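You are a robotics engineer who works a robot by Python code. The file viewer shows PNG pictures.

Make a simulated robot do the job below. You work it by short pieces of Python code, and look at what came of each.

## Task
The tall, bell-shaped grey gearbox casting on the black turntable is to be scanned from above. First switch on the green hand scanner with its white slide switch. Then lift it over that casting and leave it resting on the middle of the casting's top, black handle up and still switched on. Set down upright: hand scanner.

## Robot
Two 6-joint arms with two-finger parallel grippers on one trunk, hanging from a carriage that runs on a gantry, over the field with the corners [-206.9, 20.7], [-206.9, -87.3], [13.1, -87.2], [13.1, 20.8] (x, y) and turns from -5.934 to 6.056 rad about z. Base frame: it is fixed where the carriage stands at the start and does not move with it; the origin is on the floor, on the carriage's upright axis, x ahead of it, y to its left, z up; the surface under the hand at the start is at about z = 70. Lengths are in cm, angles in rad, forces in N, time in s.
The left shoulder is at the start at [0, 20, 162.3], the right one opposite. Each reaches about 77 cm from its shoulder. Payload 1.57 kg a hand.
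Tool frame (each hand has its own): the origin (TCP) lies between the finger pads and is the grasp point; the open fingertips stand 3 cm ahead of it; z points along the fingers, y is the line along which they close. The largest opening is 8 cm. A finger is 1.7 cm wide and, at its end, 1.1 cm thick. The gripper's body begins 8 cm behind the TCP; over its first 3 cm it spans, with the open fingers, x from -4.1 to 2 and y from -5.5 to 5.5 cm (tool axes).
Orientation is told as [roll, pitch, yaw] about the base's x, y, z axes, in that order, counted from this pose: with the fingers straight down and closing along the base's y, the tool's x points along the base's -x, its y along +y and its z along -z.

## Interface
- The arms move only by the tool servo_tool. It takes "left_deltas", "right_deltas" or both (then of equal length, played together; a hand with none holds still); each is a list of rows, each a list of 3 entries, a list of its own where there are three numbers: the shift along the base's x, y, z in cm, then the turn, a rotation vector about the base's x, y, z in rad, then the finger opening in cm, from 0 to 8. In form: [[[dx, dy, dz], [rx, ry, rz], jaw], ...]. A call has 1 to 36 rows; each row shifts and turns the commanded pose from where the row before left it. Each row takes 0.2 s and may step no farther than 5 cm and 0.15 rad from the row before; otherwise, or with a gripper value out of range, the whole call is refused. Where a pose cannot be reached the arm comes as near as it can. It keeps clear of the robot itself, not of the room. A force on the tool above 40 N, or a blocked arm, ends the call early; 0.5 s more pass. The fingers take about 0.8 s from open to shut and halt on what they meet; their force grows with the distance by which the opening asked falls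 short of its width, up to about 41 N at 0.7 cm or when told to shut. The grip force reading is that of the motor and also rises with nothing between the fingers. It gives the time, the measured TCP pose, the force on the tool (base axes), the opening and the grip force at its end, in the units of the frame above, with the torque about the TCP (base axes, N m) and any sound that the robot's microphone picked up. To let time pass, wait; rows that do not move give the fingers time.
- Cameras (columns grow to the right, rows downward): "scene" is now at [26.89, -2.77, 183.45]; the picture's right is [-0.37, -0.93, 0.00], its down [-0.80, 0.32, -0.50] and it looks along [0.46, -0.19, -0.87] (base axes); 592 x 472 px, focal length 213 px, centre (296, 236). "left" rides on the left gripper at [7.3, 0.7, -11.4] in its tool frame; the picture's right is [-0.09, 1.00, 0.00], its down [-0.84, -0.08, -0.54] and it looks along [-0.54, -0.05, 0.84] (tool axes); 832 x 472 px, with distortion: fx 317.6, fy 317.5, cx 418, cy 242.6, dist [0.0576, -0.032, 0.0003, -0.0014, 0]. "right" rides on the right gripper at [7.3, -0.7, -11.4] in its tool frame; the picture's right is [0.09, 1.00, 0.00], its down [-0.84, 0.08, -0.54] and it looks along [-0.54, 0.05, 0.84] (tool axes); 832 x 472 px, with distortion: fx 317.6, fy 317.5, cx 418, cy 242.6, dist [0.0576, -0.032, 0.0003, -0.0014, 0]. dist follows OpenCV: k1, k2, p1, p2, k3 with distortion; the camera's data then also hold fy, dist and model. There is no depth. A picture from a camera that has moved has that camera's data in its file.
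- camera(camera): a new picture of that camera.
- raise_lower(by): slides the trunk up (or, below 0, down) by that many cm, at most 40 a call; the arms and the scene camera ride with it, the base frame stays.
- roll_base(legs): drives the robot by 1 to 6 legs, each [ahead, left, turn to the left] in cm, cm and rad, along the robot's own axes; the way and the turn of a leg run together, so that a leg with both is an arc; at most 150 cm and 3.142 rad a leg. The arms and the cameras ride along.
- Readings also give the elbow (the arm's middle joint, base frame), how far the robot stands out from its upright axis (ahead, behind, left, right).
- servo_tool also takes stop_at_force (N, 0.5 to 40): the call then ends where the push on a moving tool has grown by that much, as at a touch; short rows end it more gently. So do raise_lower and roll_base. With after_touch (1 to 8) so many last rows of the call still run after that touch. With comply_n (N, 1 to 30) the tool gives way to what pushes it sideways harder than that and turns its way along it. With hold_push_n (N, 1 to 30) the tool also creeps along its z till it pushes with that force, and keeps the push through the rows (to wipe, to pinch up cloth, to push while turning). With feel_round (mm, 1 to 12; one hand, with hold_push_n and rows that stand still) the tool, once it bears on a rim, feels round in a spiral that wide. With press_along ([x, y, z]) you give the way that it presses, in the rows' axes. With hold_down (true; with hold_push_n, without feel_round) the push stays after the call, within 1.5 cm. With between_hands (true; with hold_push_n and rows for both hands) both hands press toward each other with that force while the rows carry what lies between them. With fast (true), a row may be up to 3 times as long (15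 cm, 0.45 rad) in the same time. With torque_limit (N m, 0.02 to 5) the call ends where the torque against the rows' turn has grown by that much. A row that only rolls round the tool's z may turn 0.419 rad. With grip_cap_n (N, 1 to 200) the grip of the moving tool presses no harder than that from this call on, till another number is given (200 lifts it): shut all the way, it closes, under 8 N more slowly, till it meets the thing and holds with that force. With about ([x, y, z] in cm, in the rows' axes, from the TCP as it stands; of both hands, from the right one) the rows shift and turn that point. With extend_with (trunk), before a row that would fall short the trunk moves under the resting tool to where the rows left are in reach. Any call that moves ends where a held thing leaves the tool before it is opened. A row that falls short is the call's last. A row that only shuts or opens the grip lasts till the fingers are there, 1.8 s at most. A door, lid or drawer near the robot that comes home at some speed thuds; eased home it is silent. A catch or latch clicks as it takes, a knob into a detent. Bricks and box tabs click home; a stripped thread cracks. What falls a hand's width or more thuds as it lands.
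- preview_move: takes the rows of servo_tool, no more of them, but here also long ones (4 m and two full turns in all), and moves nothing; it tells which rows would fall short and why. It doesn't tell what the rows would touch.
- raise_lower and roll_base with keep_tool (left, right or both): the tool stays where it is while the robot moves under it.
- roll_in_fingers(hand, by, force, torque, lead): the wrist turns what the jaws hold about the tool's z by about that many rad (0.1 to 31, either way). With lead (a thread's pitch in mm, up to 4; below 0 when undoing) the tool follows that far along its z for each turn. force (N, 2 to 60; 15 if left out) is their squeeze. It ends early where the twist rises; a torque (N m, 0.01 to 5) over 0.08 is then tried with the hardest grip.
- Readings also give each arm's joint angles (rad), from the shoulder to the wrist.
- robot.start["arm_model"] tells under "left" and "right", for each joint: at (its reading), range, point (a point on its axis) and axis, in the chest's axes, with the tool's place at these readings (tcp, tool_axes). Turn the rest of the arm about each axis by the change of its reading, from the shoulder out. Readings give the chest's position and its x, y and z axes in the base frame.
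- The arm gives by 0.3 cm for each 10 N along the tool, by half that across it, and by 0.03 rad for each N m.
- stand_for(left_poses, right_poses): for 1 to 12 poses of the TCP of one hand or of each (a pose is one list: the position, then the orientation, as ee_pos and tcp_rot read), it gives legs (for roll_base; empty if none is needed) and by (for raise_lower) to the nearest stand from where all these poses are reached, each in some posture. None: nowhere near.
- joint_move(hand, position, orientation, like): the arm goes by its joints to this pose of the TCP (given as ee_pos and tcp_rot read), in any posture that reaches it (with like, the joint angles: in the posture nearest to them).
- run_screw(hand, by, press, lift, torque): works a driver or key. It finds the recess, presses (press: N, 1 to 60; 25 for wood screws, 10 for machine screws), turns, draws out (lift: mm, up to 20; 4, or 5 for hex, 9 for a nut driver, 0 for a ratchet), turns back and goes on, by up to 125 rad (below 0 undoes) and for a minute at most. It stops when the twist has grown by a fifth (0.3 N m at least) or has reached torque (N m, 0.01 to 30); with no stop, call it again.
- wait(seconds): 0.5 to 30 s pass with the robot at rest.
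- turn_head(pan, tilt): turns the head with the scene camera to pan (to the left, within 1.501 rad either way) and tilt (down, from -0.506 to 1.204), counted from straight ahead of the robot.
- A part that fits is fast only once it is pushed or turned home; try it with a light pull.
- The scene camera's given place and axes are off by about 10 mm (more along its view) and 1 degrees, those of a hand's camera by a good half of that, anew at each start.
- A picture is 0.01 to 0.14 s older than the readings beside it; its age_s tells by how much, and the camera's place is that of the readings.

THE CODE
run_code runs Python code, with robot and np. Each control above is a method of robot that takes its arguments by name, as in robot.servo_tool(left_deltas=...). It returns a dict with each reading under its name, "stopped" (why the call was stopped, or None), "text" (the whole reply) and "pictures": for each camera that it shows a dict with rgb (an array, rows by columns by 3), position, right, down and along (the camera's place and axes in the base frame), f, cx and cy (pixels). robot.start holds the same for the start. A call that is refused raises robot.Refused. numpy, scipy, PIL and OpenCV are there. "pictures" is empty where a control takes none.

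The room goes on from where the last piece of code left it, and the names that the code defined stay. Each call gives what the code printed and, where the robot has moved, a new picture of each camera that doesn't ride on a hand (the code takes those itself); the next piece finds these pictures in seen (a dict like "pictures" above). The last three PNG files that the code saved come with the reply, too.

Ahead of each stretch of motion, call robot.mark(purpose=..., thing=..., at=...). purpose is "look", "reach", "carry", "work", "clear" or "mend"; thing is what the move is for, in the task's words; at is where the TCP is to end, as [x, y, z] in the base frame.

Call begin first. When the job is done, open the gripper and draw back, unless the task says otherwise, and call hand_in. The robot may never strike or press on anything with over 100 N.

Request:
begin()

```text
The code runs in /workdir/runs/start0.
time: 0.0
left_ee_pos: [22.96, 19.81, 100.04]
left_tcp_rot: [0.001, -0.499, 0.002]
left_contact_force: [-0.9, -0.6, -0.4]
left_torque: [-0.02, -0.01, 0.01]
left_opening: 7.98
left_finger_force: 0.1
left_joint angles: [0.0, -0.365, 0.0, 1.492, 0.0, -0.628, 0.0]
left_elbow: [-7.86, 20.16, 132.56]
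right_ee_pos: [35.47, -29.07, 100.0]
right_tcp_rot: [-0.001, -0.002, 0.001]
right_contact_force: [1.0, 0.0, 1.0]
right_torque: [-0.01, 0.0, 0.0]
right_opening: 7.99
right_finger_force: 0.0
right_joint angles: [0.248, 0.576, 0.0, 0.384, 0.0, -0.96, -0.248]
right_elbow: [18.76, -24.75, 138.89]
trunk travel left (down, up): [-62.2, 1.4]
robot x, y, heading: [0.45, 0.06, 0.002]
stands out: [40.1, 13.6, 26.3, 34.5]
chest position: [-0.02, -0.01, 162.32]
chest axes: [[1.0, 0.0, 0.0], [0.0, 1.0, 0.0], [0.0, 0.0, 1.0]]
head pan, tilt: [-0.382, 1.045]
at 0 s; pictures: scene
```

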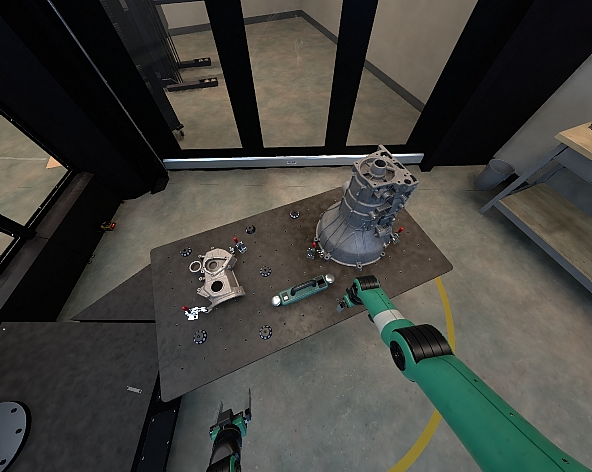

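```python
from PIL import Image
import cv2
print(robot.start.keys())
print(robot.start['arm_model'])
def save(p,name,crop=None,s=1):
    im=Image.fromarray(p['rgb'])
    if crop: im=im.crop(crop)
    if s!=1: im=im.resize((int(im.width*s),int(im.height*s)),Image.LANCZOS)
    im.save(name)
S0=robot.start['pictures']['scene']
print({k:v for k,v in S0.items() if k!='rgb'})
save(S0,'s.png',(230,130,470,350),5)
R0=robot.camera(camera='right')['pictures']['right']
L0=robot.camera(camera='left')['pictures']['left']
print({k:v for k,v in R0.items() if k!='rgb'})
save(R0,'r.png',s=2);save(L0,'l.png',s=2)
```

```text
dict_keys(['stopped', 'text', 'time', 'left_ee_pos', 'left_tcp_rot', 'left_contact_force', 'left_torque', 'left_opening', 'left_finger_force', 'left_joint angles', 'left_elbow', 'right_ee_pos', 'right_tcp_rot', 'right_contact_force', 'right_torque', 'right_opening', 'right_finger_force', 'right_joint angles', 'right_elbow', 'trunk travel left (down, up)', 'robot x, y, heading', 'stands out', 'chest position', 'chest axes', 'head pan, tilt', 'pictures', 'arm_model'])
{'left': {'at': [0.0, -0.36442, 0.0, 1.49208, 0.0, -0.62762, 0.0], 'range': [[-1.8675, 1.8675], [-1.15192, 2.16421], [0.0, 0.0], [0.03491, 2.56563], [-2.86234, 2.86234], [-0.95993, 2.00713], [-3.00197, 3.00197]], 'point': [[0.0, 19.96, 9.52], [0.0, 19.96, 0.0], [-3.24, 19.96, -8.49], [-7.67, 19.96, -29.49], [-2.31, 19.96, -35.74], [12.13, 19.96, -42.59], [15.49, 19.96, -48.73]], 'axis': [[0.0, 0.0, 1.0], [0.0, -1.0, 0.0], [0.0, 0.0, 0.0], [0.0, -1.0, 0.0], [-0.9034, 0.0, 0.4289], [0.0, -1.0, 0.0], [-0.4794, 0.0, 0.8776]], 'slides': [False, False, False, False, False, False, False], 'tcp': [22.92, 19.96, -62.34], 'tool_axes': [[-0.8776, 0.0, -0.4794], [0.0, 1.0, 0.0], [0.4794, 0.0, -0.8776]]}, 'right': {'at':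 [0.24819, 0.57648, 0.0, 0.38362, -0.00017, -0.95993, -0.24819], 'range': [[-1.8675, 1.8675], [-1.15192, 2.16421], [0.0, 0.0], [0.03491, 2.56563], [-2.86234, 2.86234], [-0.95993, 2.00713], [-3.00197, 3.00197]], 'point': [[0.0, -19.96, 9.52], [0.0, -19.96, 0.0], [4.8, -21.17, -7.62], [18.72, -24.7, -23.57], [22.83, -25.74, -30.62], [35.53, -28.96, -39.79], [35.53, -28.96, -46.79]], 'axis': [[0.0, 0.0, -1.0], [-0.2457, -0.9694, 0.0], [0.0, 0.0, 0.0], [-0.2457, -0.9694, 0.0], [0.7941, -0.2012, -0.5735], [-0.2456, -0.9694, 0.0001], [0.0, -0.0001, -1.0]], 'slides': [False, False, False, False, False, False, False], 'tcp': [35.53, -28.96, -62.29], 'tool_axes': [[-1.0, 0.0, 0.0], [0.0, 1.0, -0.0001], [0.0, -0.0001, -1.0]]}}
{'position': array([ 26.89,  -2.77, 183.45]), 'right': array([-0.3735, -0.9276,  0.    ]), 'down': array([-0.8029,  0.3233, -0.5009]), 'along': array([ 0.4647, -0.1871, -0.8655]), 'f': 212.8, 'cx': 296.0, 'cy': 236.0, 'age_s': 0.034}
{'position': array([ 28.26, -29.73, 111.31]), 'right': array([-0.0923,  0.9958, -0.    ]), 'down': array([0.837 , 0.0776, 0.5416]), 'along': array([ 0.5393,  0.05  , -0.8406]), 'f': 317.6, 'cx': 418.0, 'cy': 242.6, 'fy': 317.5, 'dist': array([ 0.0576, -0.032 ,  0.0003, -0.0014,  0.    ]), 'model': 'radial', 'age_s': 0.028}
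at 0 s; pictures: s.png, r.png, l.png
```

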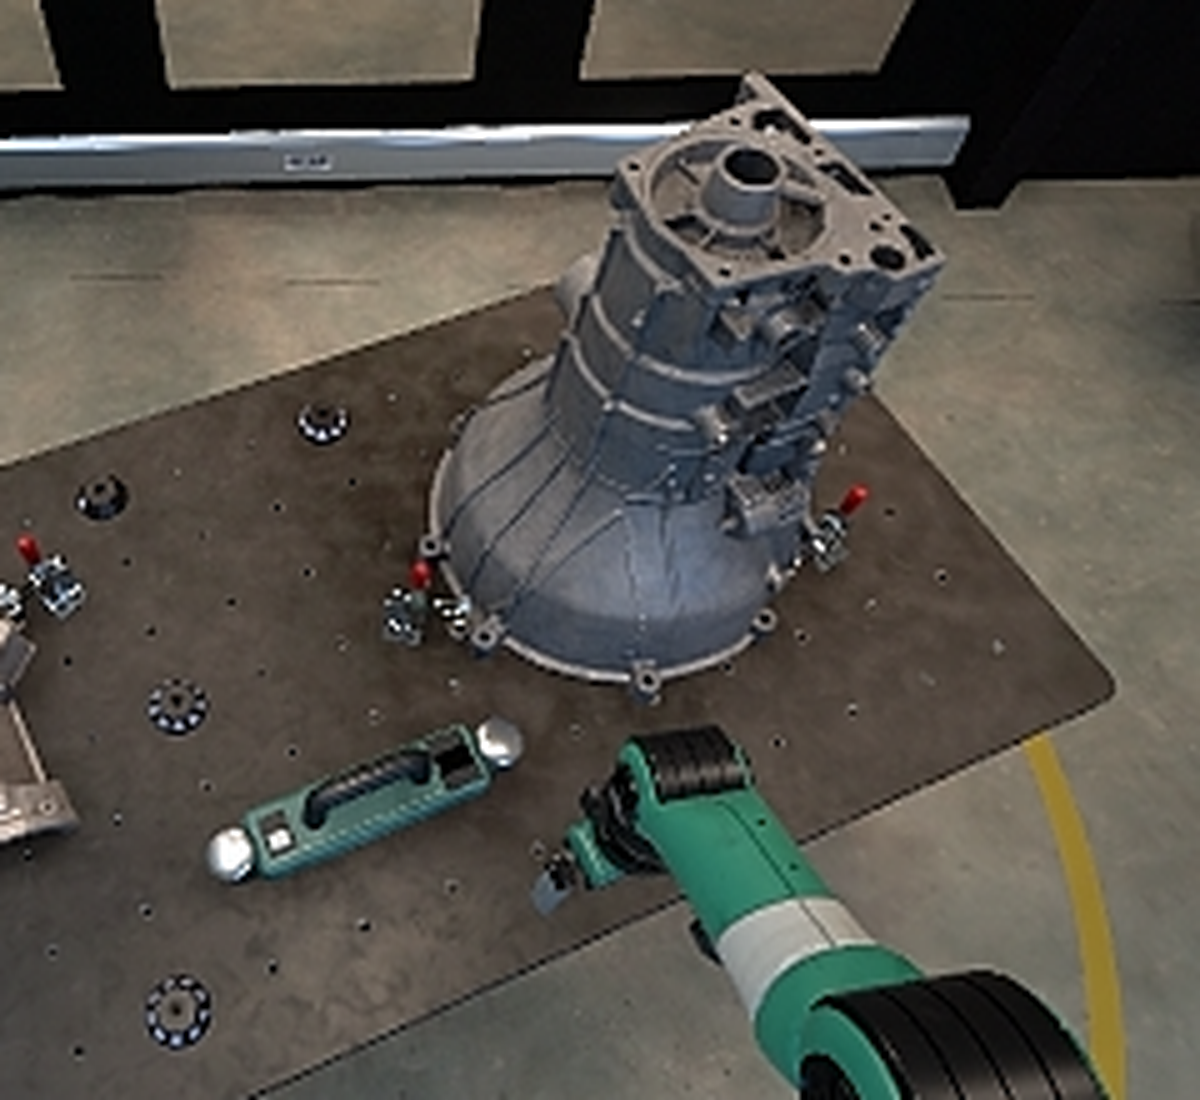

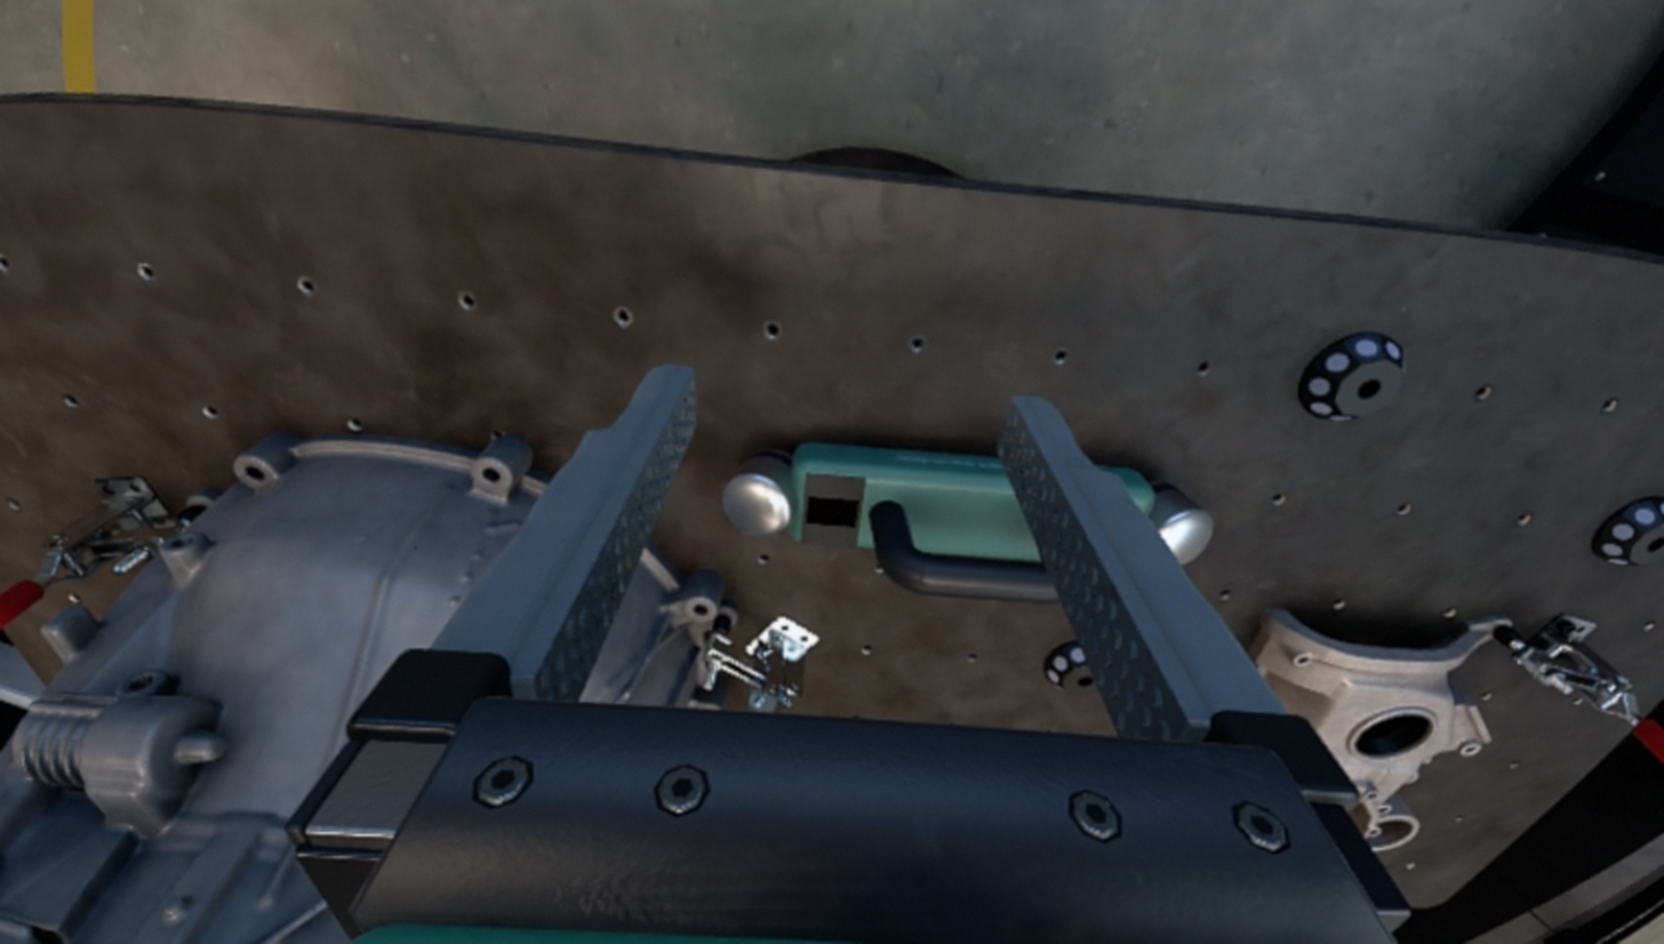

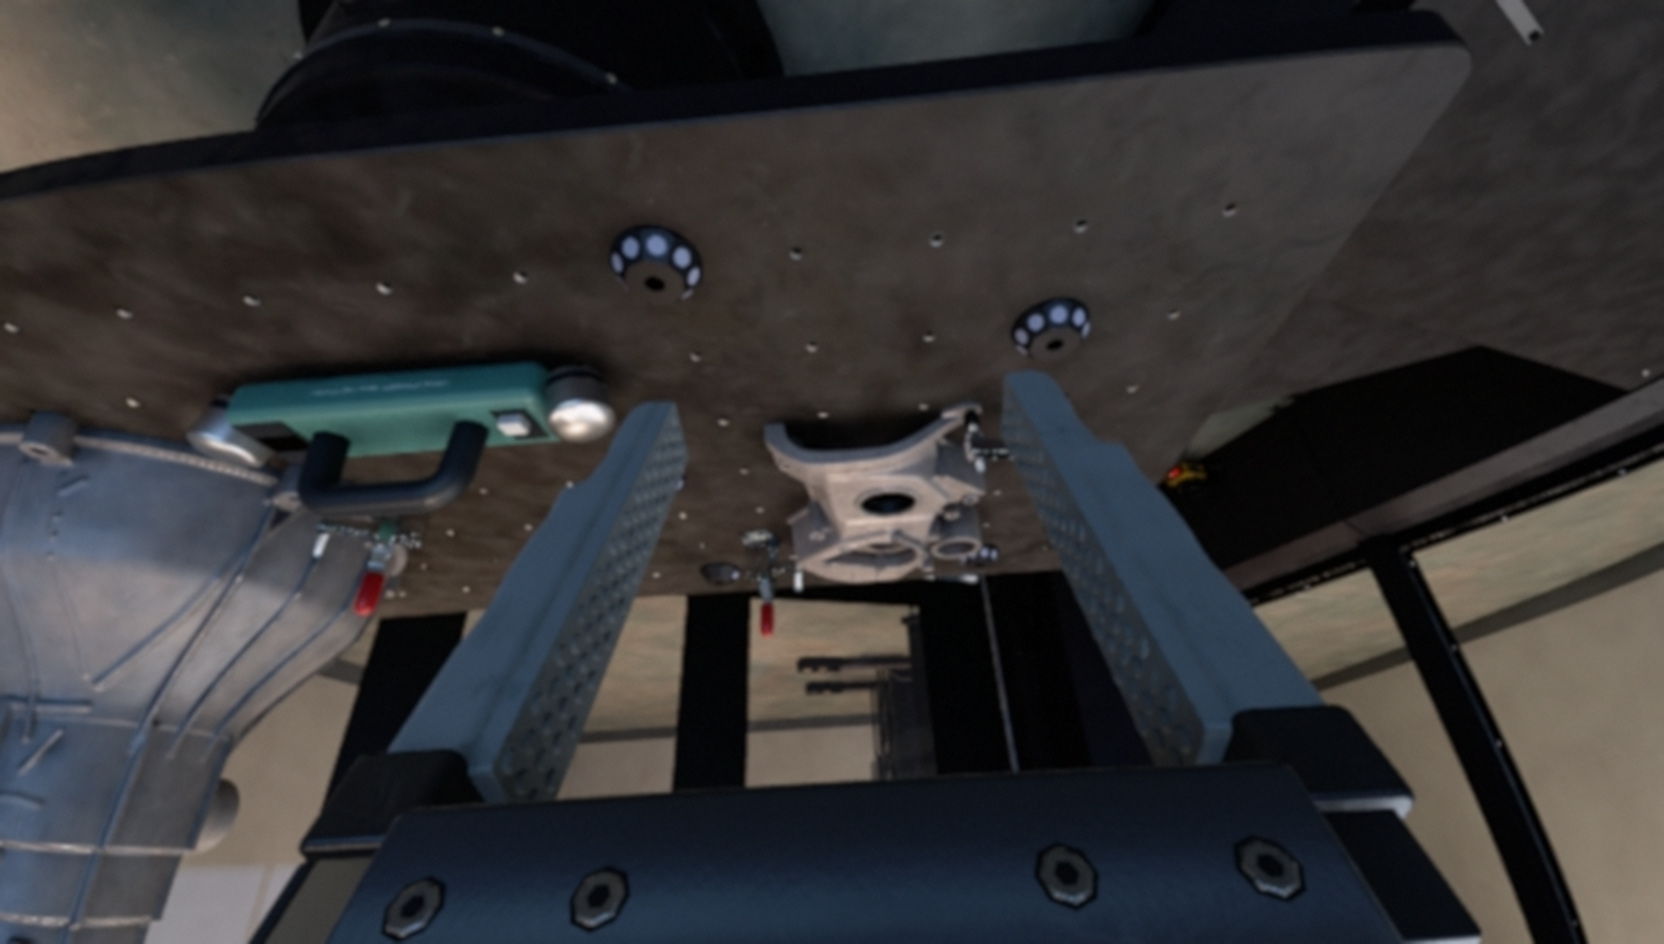

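```python
def grab(cam,n=6):
    ps=[robot.camera(camera=cam)['pictures'][cam] for i in range(n)]
    p=dict(ps[-1]); p['rgb']=np.mean([q['rgb'].astype(float) for q in ps],0).round().astype(np.uint8)
    return p
def ray(p,u,v):
    K=np.array([[p['f'],0,p['cx']],[0,p.get('fy',p['f']),p['cy']],[0,0,1.]])
    d=np.array(p.get('dist',np.zeros(5)),float)
    x,y=cv2.undistortPoints(np.array([[[u,v]]],float),K,d)[0,0]
    r=x*np.array(p['right'])+y*np.array(p['down'])+np.array(p['along'])
    return np.array(p['position'],float),r/np.linalg.norm(r)
def onz(p,u,v,z):
    o,r=ray(p,u,v); return o+r*(z-o[2])/r[2]
def proj(p,X):
    X=np.atleast_2d(np.array(X,float))-np.array(p['position'])
    c=np.stack([X@np.array(p['right']),X@np.array(p['down']),X@np.array(p['along'])],1)
    K=np.array([[p['f'],0,p['cx']],[0,p.get('fy',p['f']),p['cy']],[0,0,1.]])
    d=np.array(p.get('dist',np.zeros(5)),float)
    return cv2.projectPoints(c,np.zeros(3),np.zeros(3),K,d)[0][:,0]
def tri(*obs):
    A=np.zeros((3,3));b=np.zeros(3);rs=[]
    for p,u,v in obs:
        o,r=ray(p,u,v);M=np.eye(3)-np.outer(r,r);A+=M;b+=M@o;rs.append((o,M))
    X=np.linalg.solve(A,b)
    return X.round(2),[round(float(np.linalg.norm(M@(X-o))),2) for o,M in rs]
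from PIL import ImageDraw
def zoom(p,name,crop,s,step=10,gain=1,pts=None,gamma=1):
    a=p['rgb'].astype(float)/255
    a=np.clip((a**gamma)*gain,0,1)
    im=Image.fromarray((a*255).astype(np.uint8)).crop(crop)
    im=im.resize((im.width*s,im.height*s),Image.BICUBIC)
    d=ImageDraw.Draw(im)
    for u in range((crop[0]//step+1)*step,crop[2],step):
        x=(u-crop[0]+.5)*s; d.line([(x,0),(x,8)],fill='yellow'); d.text((x-8,10),str(u),fill='yellow')
    for v in range((crop[1]//step+1)*step,crop[3],step):
        y=(v-crop[1]+.5)*s; d.line([(0,y),(8,y)],fill='yellow'); d.text((10,y-5),str(v),fill='yellow')
    if pts is not None:
        for u,v in pts:
            x=(u-crop[0]+.5)*s;y=(v-crop[1]+.5)*s; d.ellipse([x-2,y-2,x+2,y+2],fill='red')
    im.save(name)
S0=grab('scene');R0=grab('right');L0=grab('left')
zoom(S0,'s.png',(265,265,345,315),16)
zoom(R0,'r.png',(350,200,620,320),5)
zoom(L0,'l.png',(85,165,325,275),6)
```

```text
at 0 s; pictures: s.png, r.png, l.png
```

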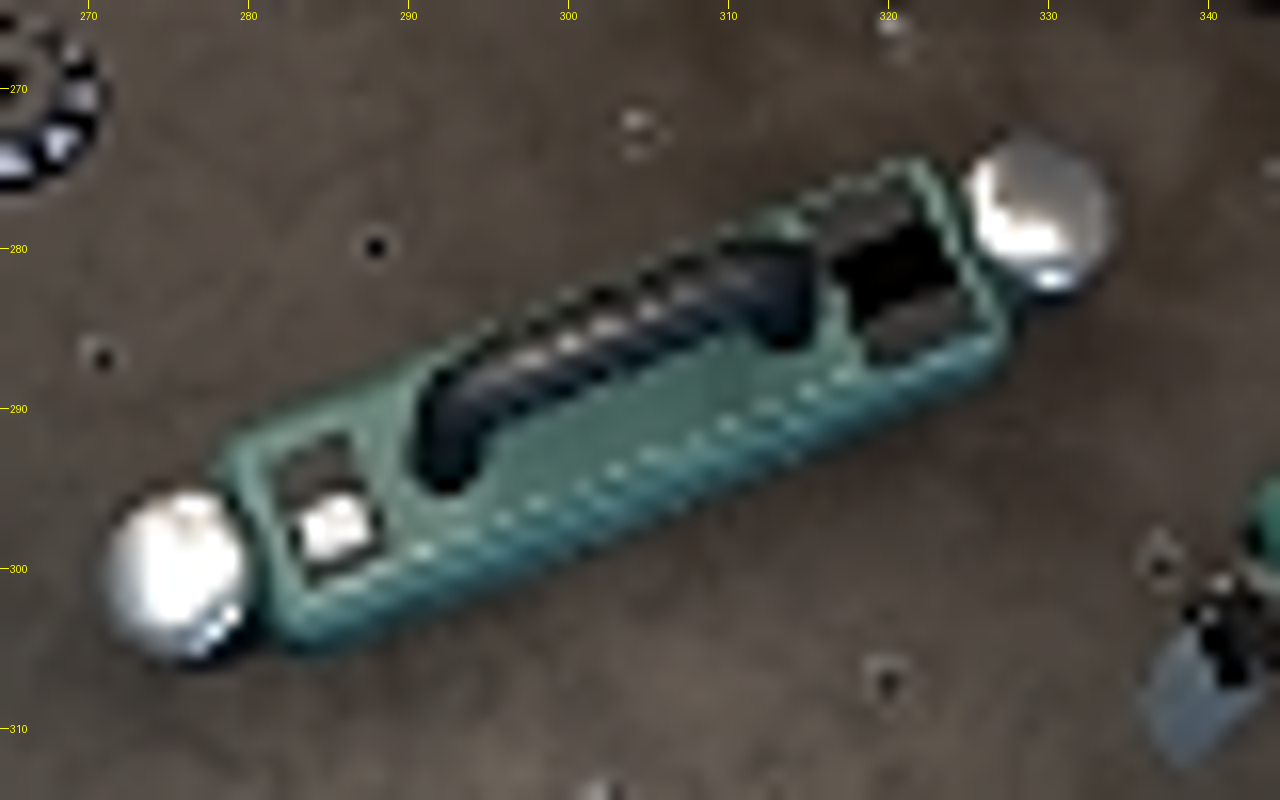

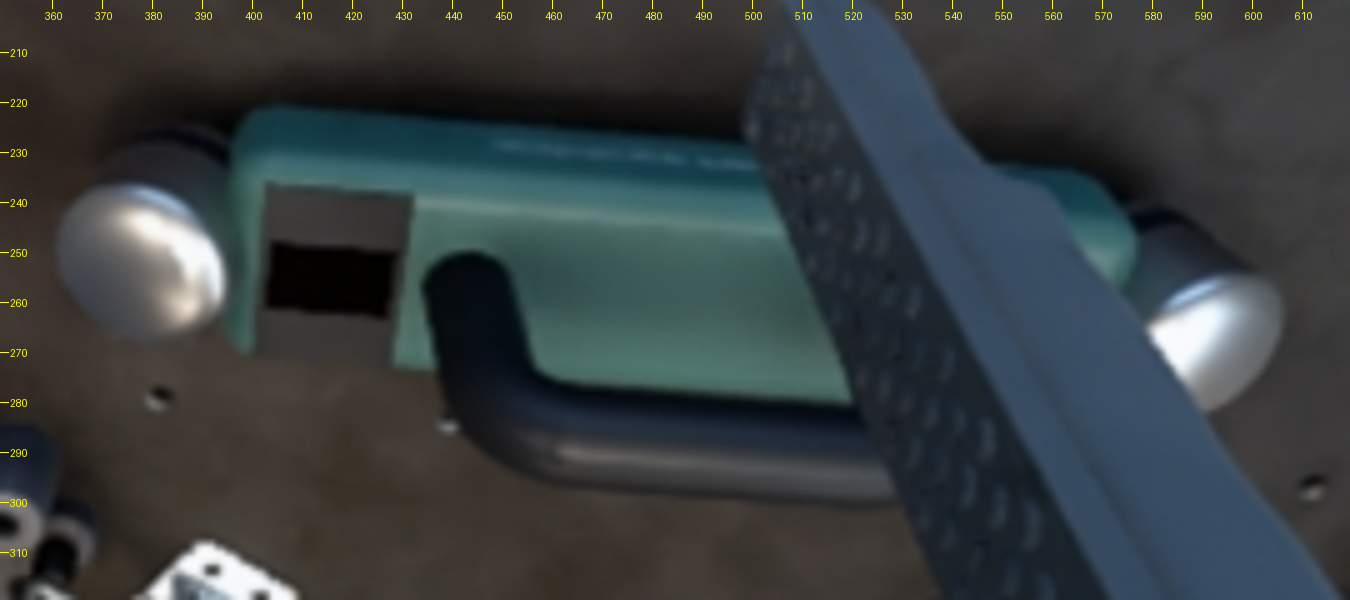

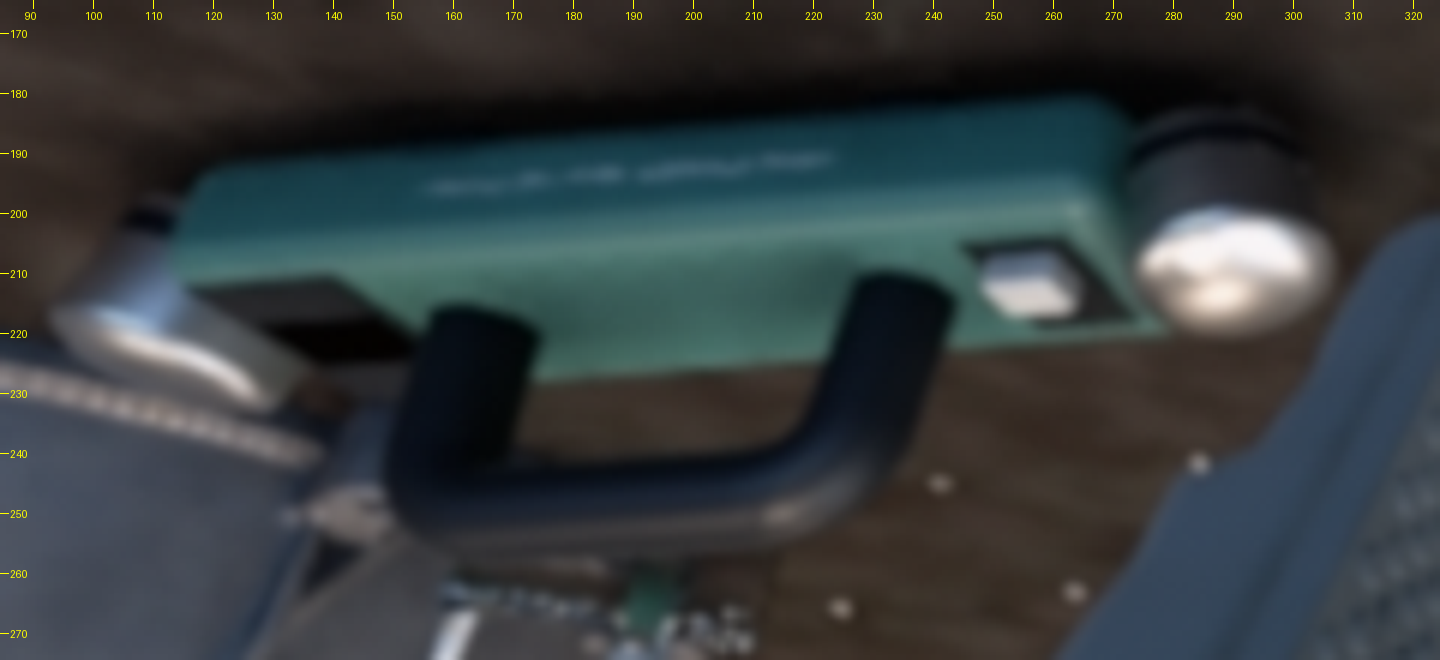

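```python
print('disp corner near-right',tri((R0,402.4,235.8),(L0,115.5,212.3),(S0,326.3,284.6)))
print('disp corner near-left',tri((R0,432.2,238.2),(L0,139.8,210.4),(S0,319.2,287.6)))
print('switch top',tri((L0,256.5,214.3),(S0,285.3,297.3)))
print('target',tri((R0,684.5,194),(L0,327,142),(S0,265.2,331.6)))
print('boss',tri((R0,246,237.5),(L0,19,225.5),(S0,359.2,265.8)))
for u,v in [(73,135.5),(153,143),(233,150),(311.5,158),(386,165),(458.5,172),(530.5,178),(602,184),(742,196),(805,202.5)]:
    print(onz(R0,u,v,70).round(2))
for u,v in [(5,163.5),(62,156.5),(125.5,150),(192,144),(260,138.5),(398,126.5),(468.5,120),(540.5,113),(615,105)]:
    print(onz(L0,u,v,70).round(2))
zoom(S0,'s.png',(340,135,430,215),14)
zoom(S0,'s2.png',(140,175,460,410),5,step=20,gain=1.5)
```

```text
disp corner near-right (array([ 51.51, -30.06,  74.43]), [0.51, 0.51, 0.75])
disp corner near-left (array([ 51.45, -25.94,  74.5 ]), [0.49, 0.48, 0.73])
switch top (array([53.66, -8.07, 75.45]), [0.31, 0.31])
target (array([42.85,  6.79, 71.85]), [0.18, 0.11, 0.24])
boss (array([ 54.65, -52.05,  72.9 ]), [0.49, 0.68, 0.73])
[ 42.91 -71.44  70.  ]
[ 42.98 -61.82  70.  ]
[ 42.88 -52.16  70.  ]
[ 42.92 -42.36  70.  ]
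[ 42.91 -32.65  70.  ]
[ 42.97 -22.87  70.  ]
[ 42.95 -13.    70.  ]
[42.96 -3.13 70.  ]
[42.95 16.76 70.  ]
[42.96 26.71 70.  ]
[ 42.6  -42.73  70.  ]
[ 42.69 -32.79  70.  ]
[ 42.7  -22.84  70.  ]
[ 42.69 -12.95  70.  ]
[42.72 -3.06 70.  ]
[42.74 16.87 70.  ]
[42.81 26.84 70.  ]
[42.9  36.75 70.  ]
[42.88 46.64 70.  ]
at 0 s; pictures: s.png, s2.png
```

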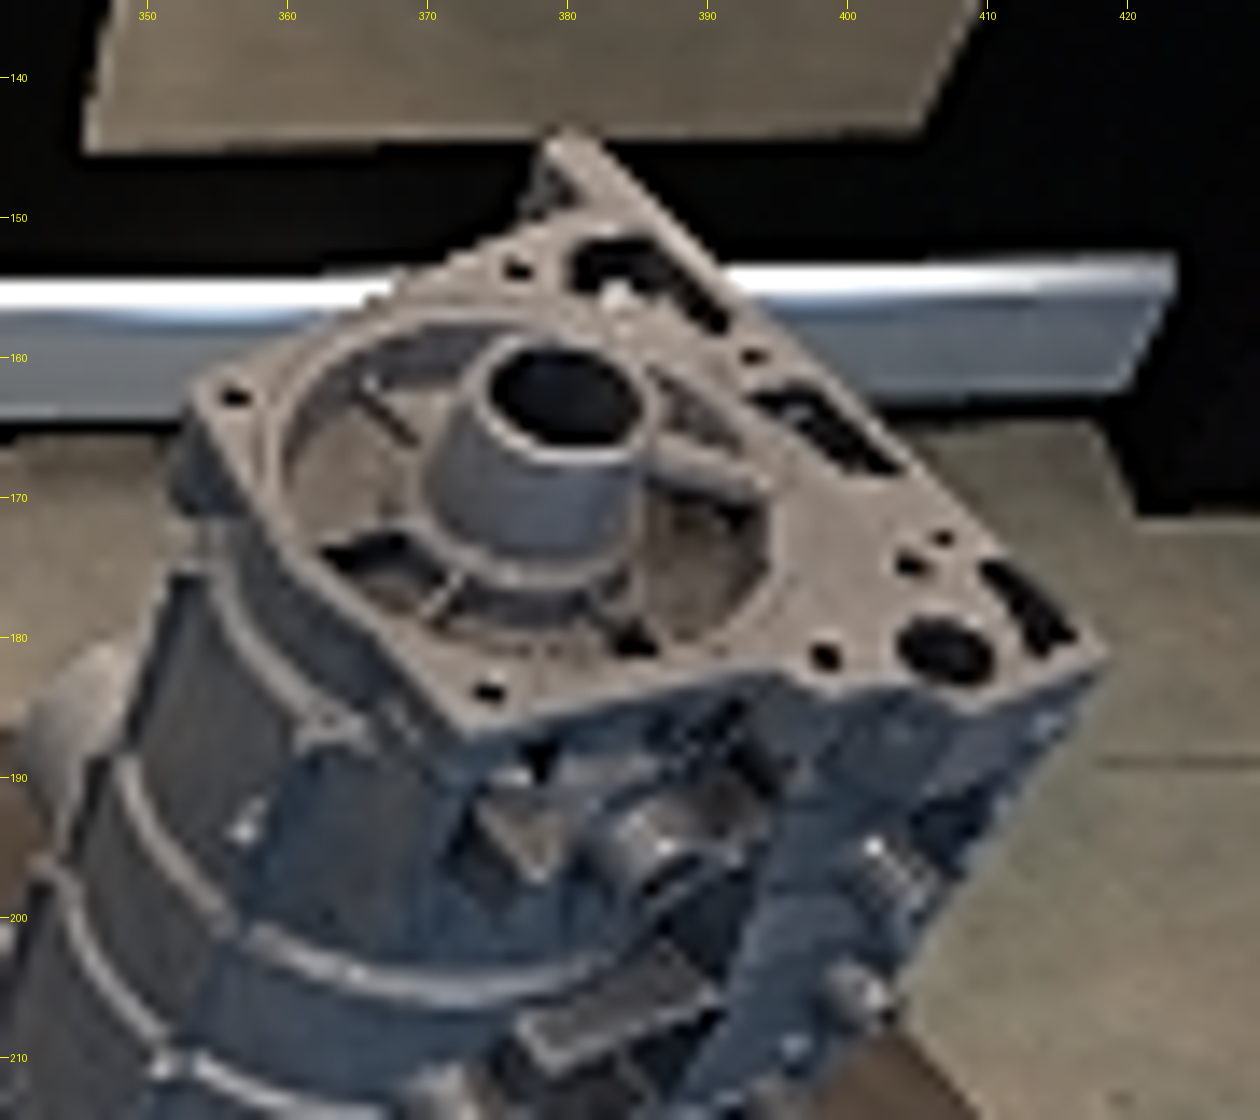

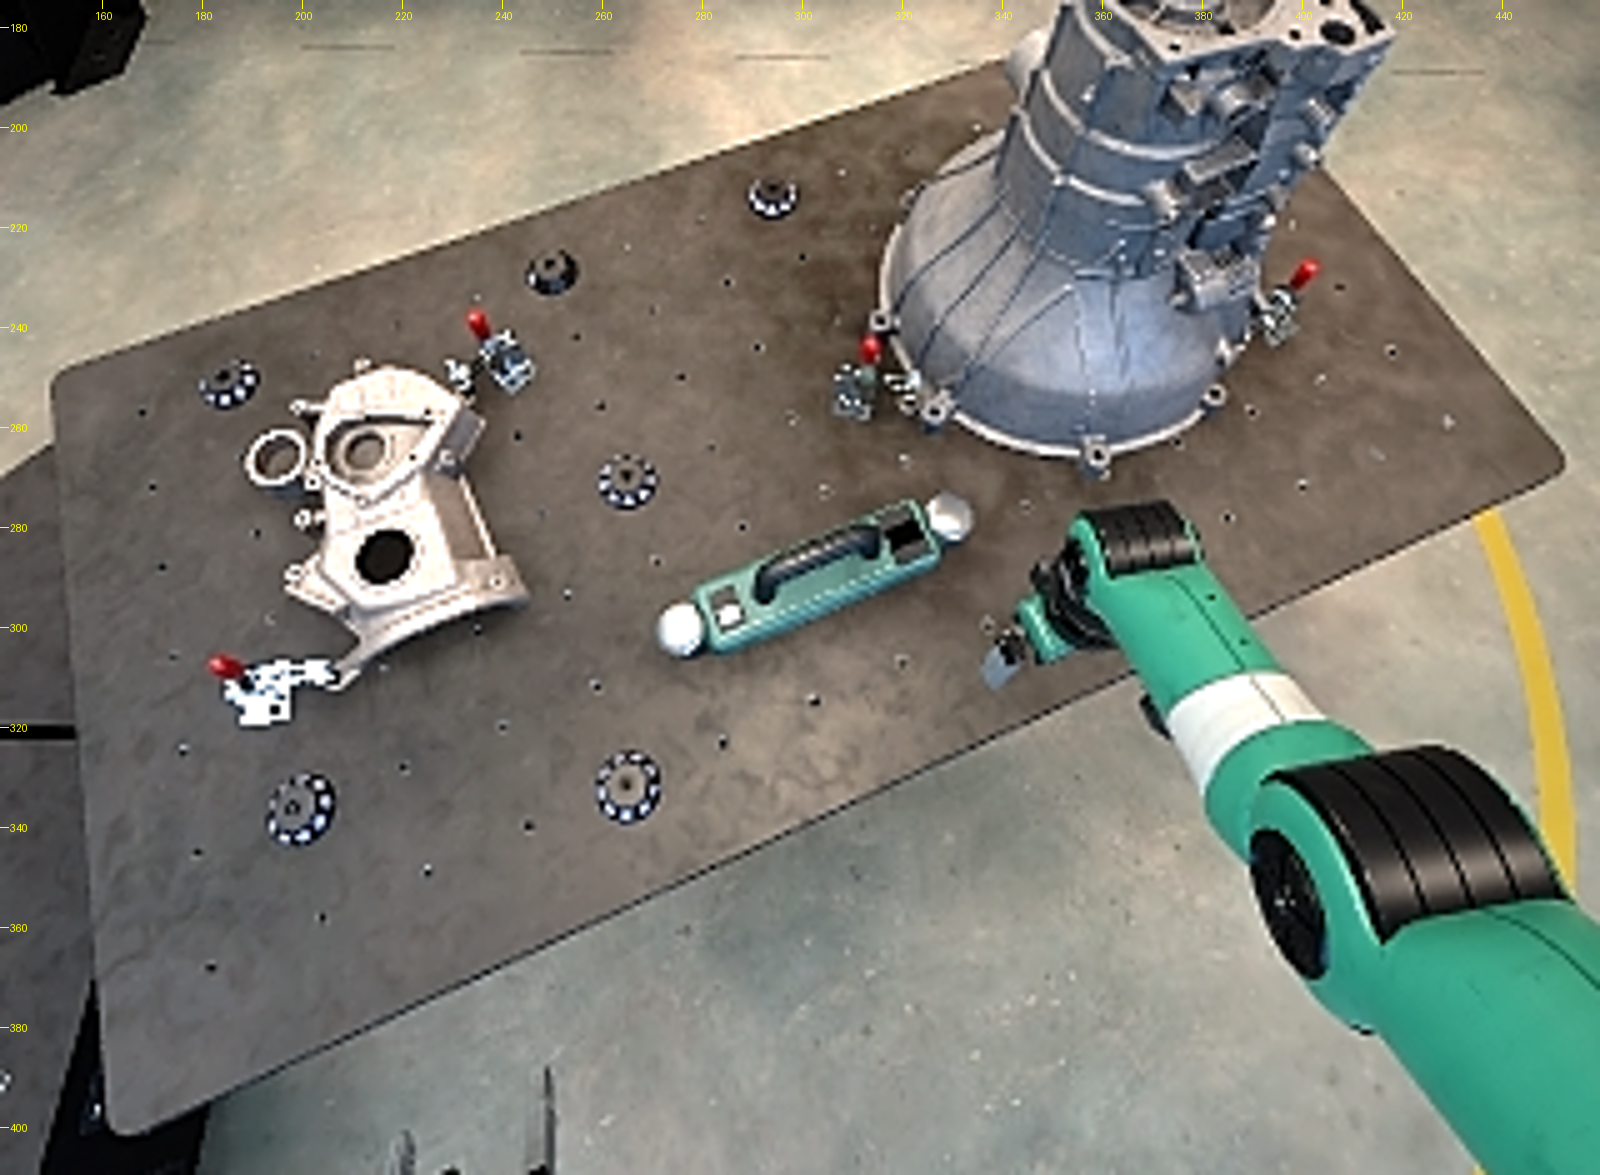

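```python
def z2(x,y): return (140+x/5-.5,175+y/5-.5)
sp=[(211,967),(322,917),(428,870),(529,826),(723,743),(814,701),(903,662),(988,624),(1228,517),(1303,485),(1448,422),(197,852),(404,767),(503,726),(597,686),(183,749),(478,627),(567,594),(657,561),(742,527),(824,490),(904,459),(162,567),(518,436),(601,406),(682,377),(758,347),(153,487),(143,412),(577,337),(727,282),(802,257),(1252,412),(1322,381),(1392,351),(1340,287),(1026,504),(843,172),(977,127)]
for x,y in sp: print((x,y),onz(S0,*z2(x,y),70).round(1))
zoom(R0,'r.png',(0,100,416,400),4,step=20,gain=1.5)
zoom(R0,'r2.png',(416,100,832,400),4,step=20,gain=1.5)
zoom(L0,'l.png',(0,80,640,320),3,step=20,gain=1.5)
```

```text
(211, 967) [43.1 46.6 70. ]
(322, 917) [43.3 36.6 70. ]
(428, 870) [43.4 26.6 70. ]
(529, 826) [43.5 16.8 70. ]
(723, 743) [43.5 -3.1 70. ]
(814, 701) [ 43.8 -13.   70. ]
(903, 662) [ 43.9 -23.   70. ]
(988, 624) [ 44.1 -33.   70. ]
(1228, 517) [ 44.6 -63.   70. ]
(1303, 485) [ 44.6 -72.9  70. ]
(1448, 422) [ 44.7 -93.2  70. ]
(197, 852) [53.1 46.7 70. ]
(404, 767) [53.2 26.9 70. ]
(503, 726) [53.3 16.8 70. ]
(597, 686) [53.4  7.  70. ]
(183, 749) [63.  46.9 70. ]
(478, 627) [63.8 16.8 70. ]
(567, 594) [63.7  7.2 70. ]
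(657, 561) [63.5 -2.8 70. ]
(742, 527) [ 63.6 -12.7  70. ]
(824, 490) [ 64.1 -22.8  70. ]
(904, 459) [ 64.2 -32.7  70. ]
(162, 567) [82.8 46.9 70. ]
(518, 436) [83.3  7.3 70. ]
(601, 406) [83.4 -2.6 70. ]
(682, 377) [ 83.4 -12.7  70. ]
(758, 347) [ 83.8 -22.5  70. ]
(153, 487) [92.6 46.9 70. ]
(143, 412) [102.6  47.1  70. ]
(577, 337) [93.3 -2.6 70. ]
(727, 282) [ 93.8 -22.2  70. ]
(802, 257) [ 93.7 -32.3  70. ]
(1252, 412) [ 54.3 -72.8  70. ]
(1322, 381) [ 54.6 -82.8  70. ]
(1392, 351) [ 54.8 -93.1  70. ]
(1340, 287) [ 64.6 -92.8  70. ]
(1026, 504) [ 54.2 -43.   70. ]
(843, 172) [104.1 -42.5  70. ]
(977, 127) [104.3 -62.6  70. ]
at 0 s; pictures: r.png, r2.png, l.png
```

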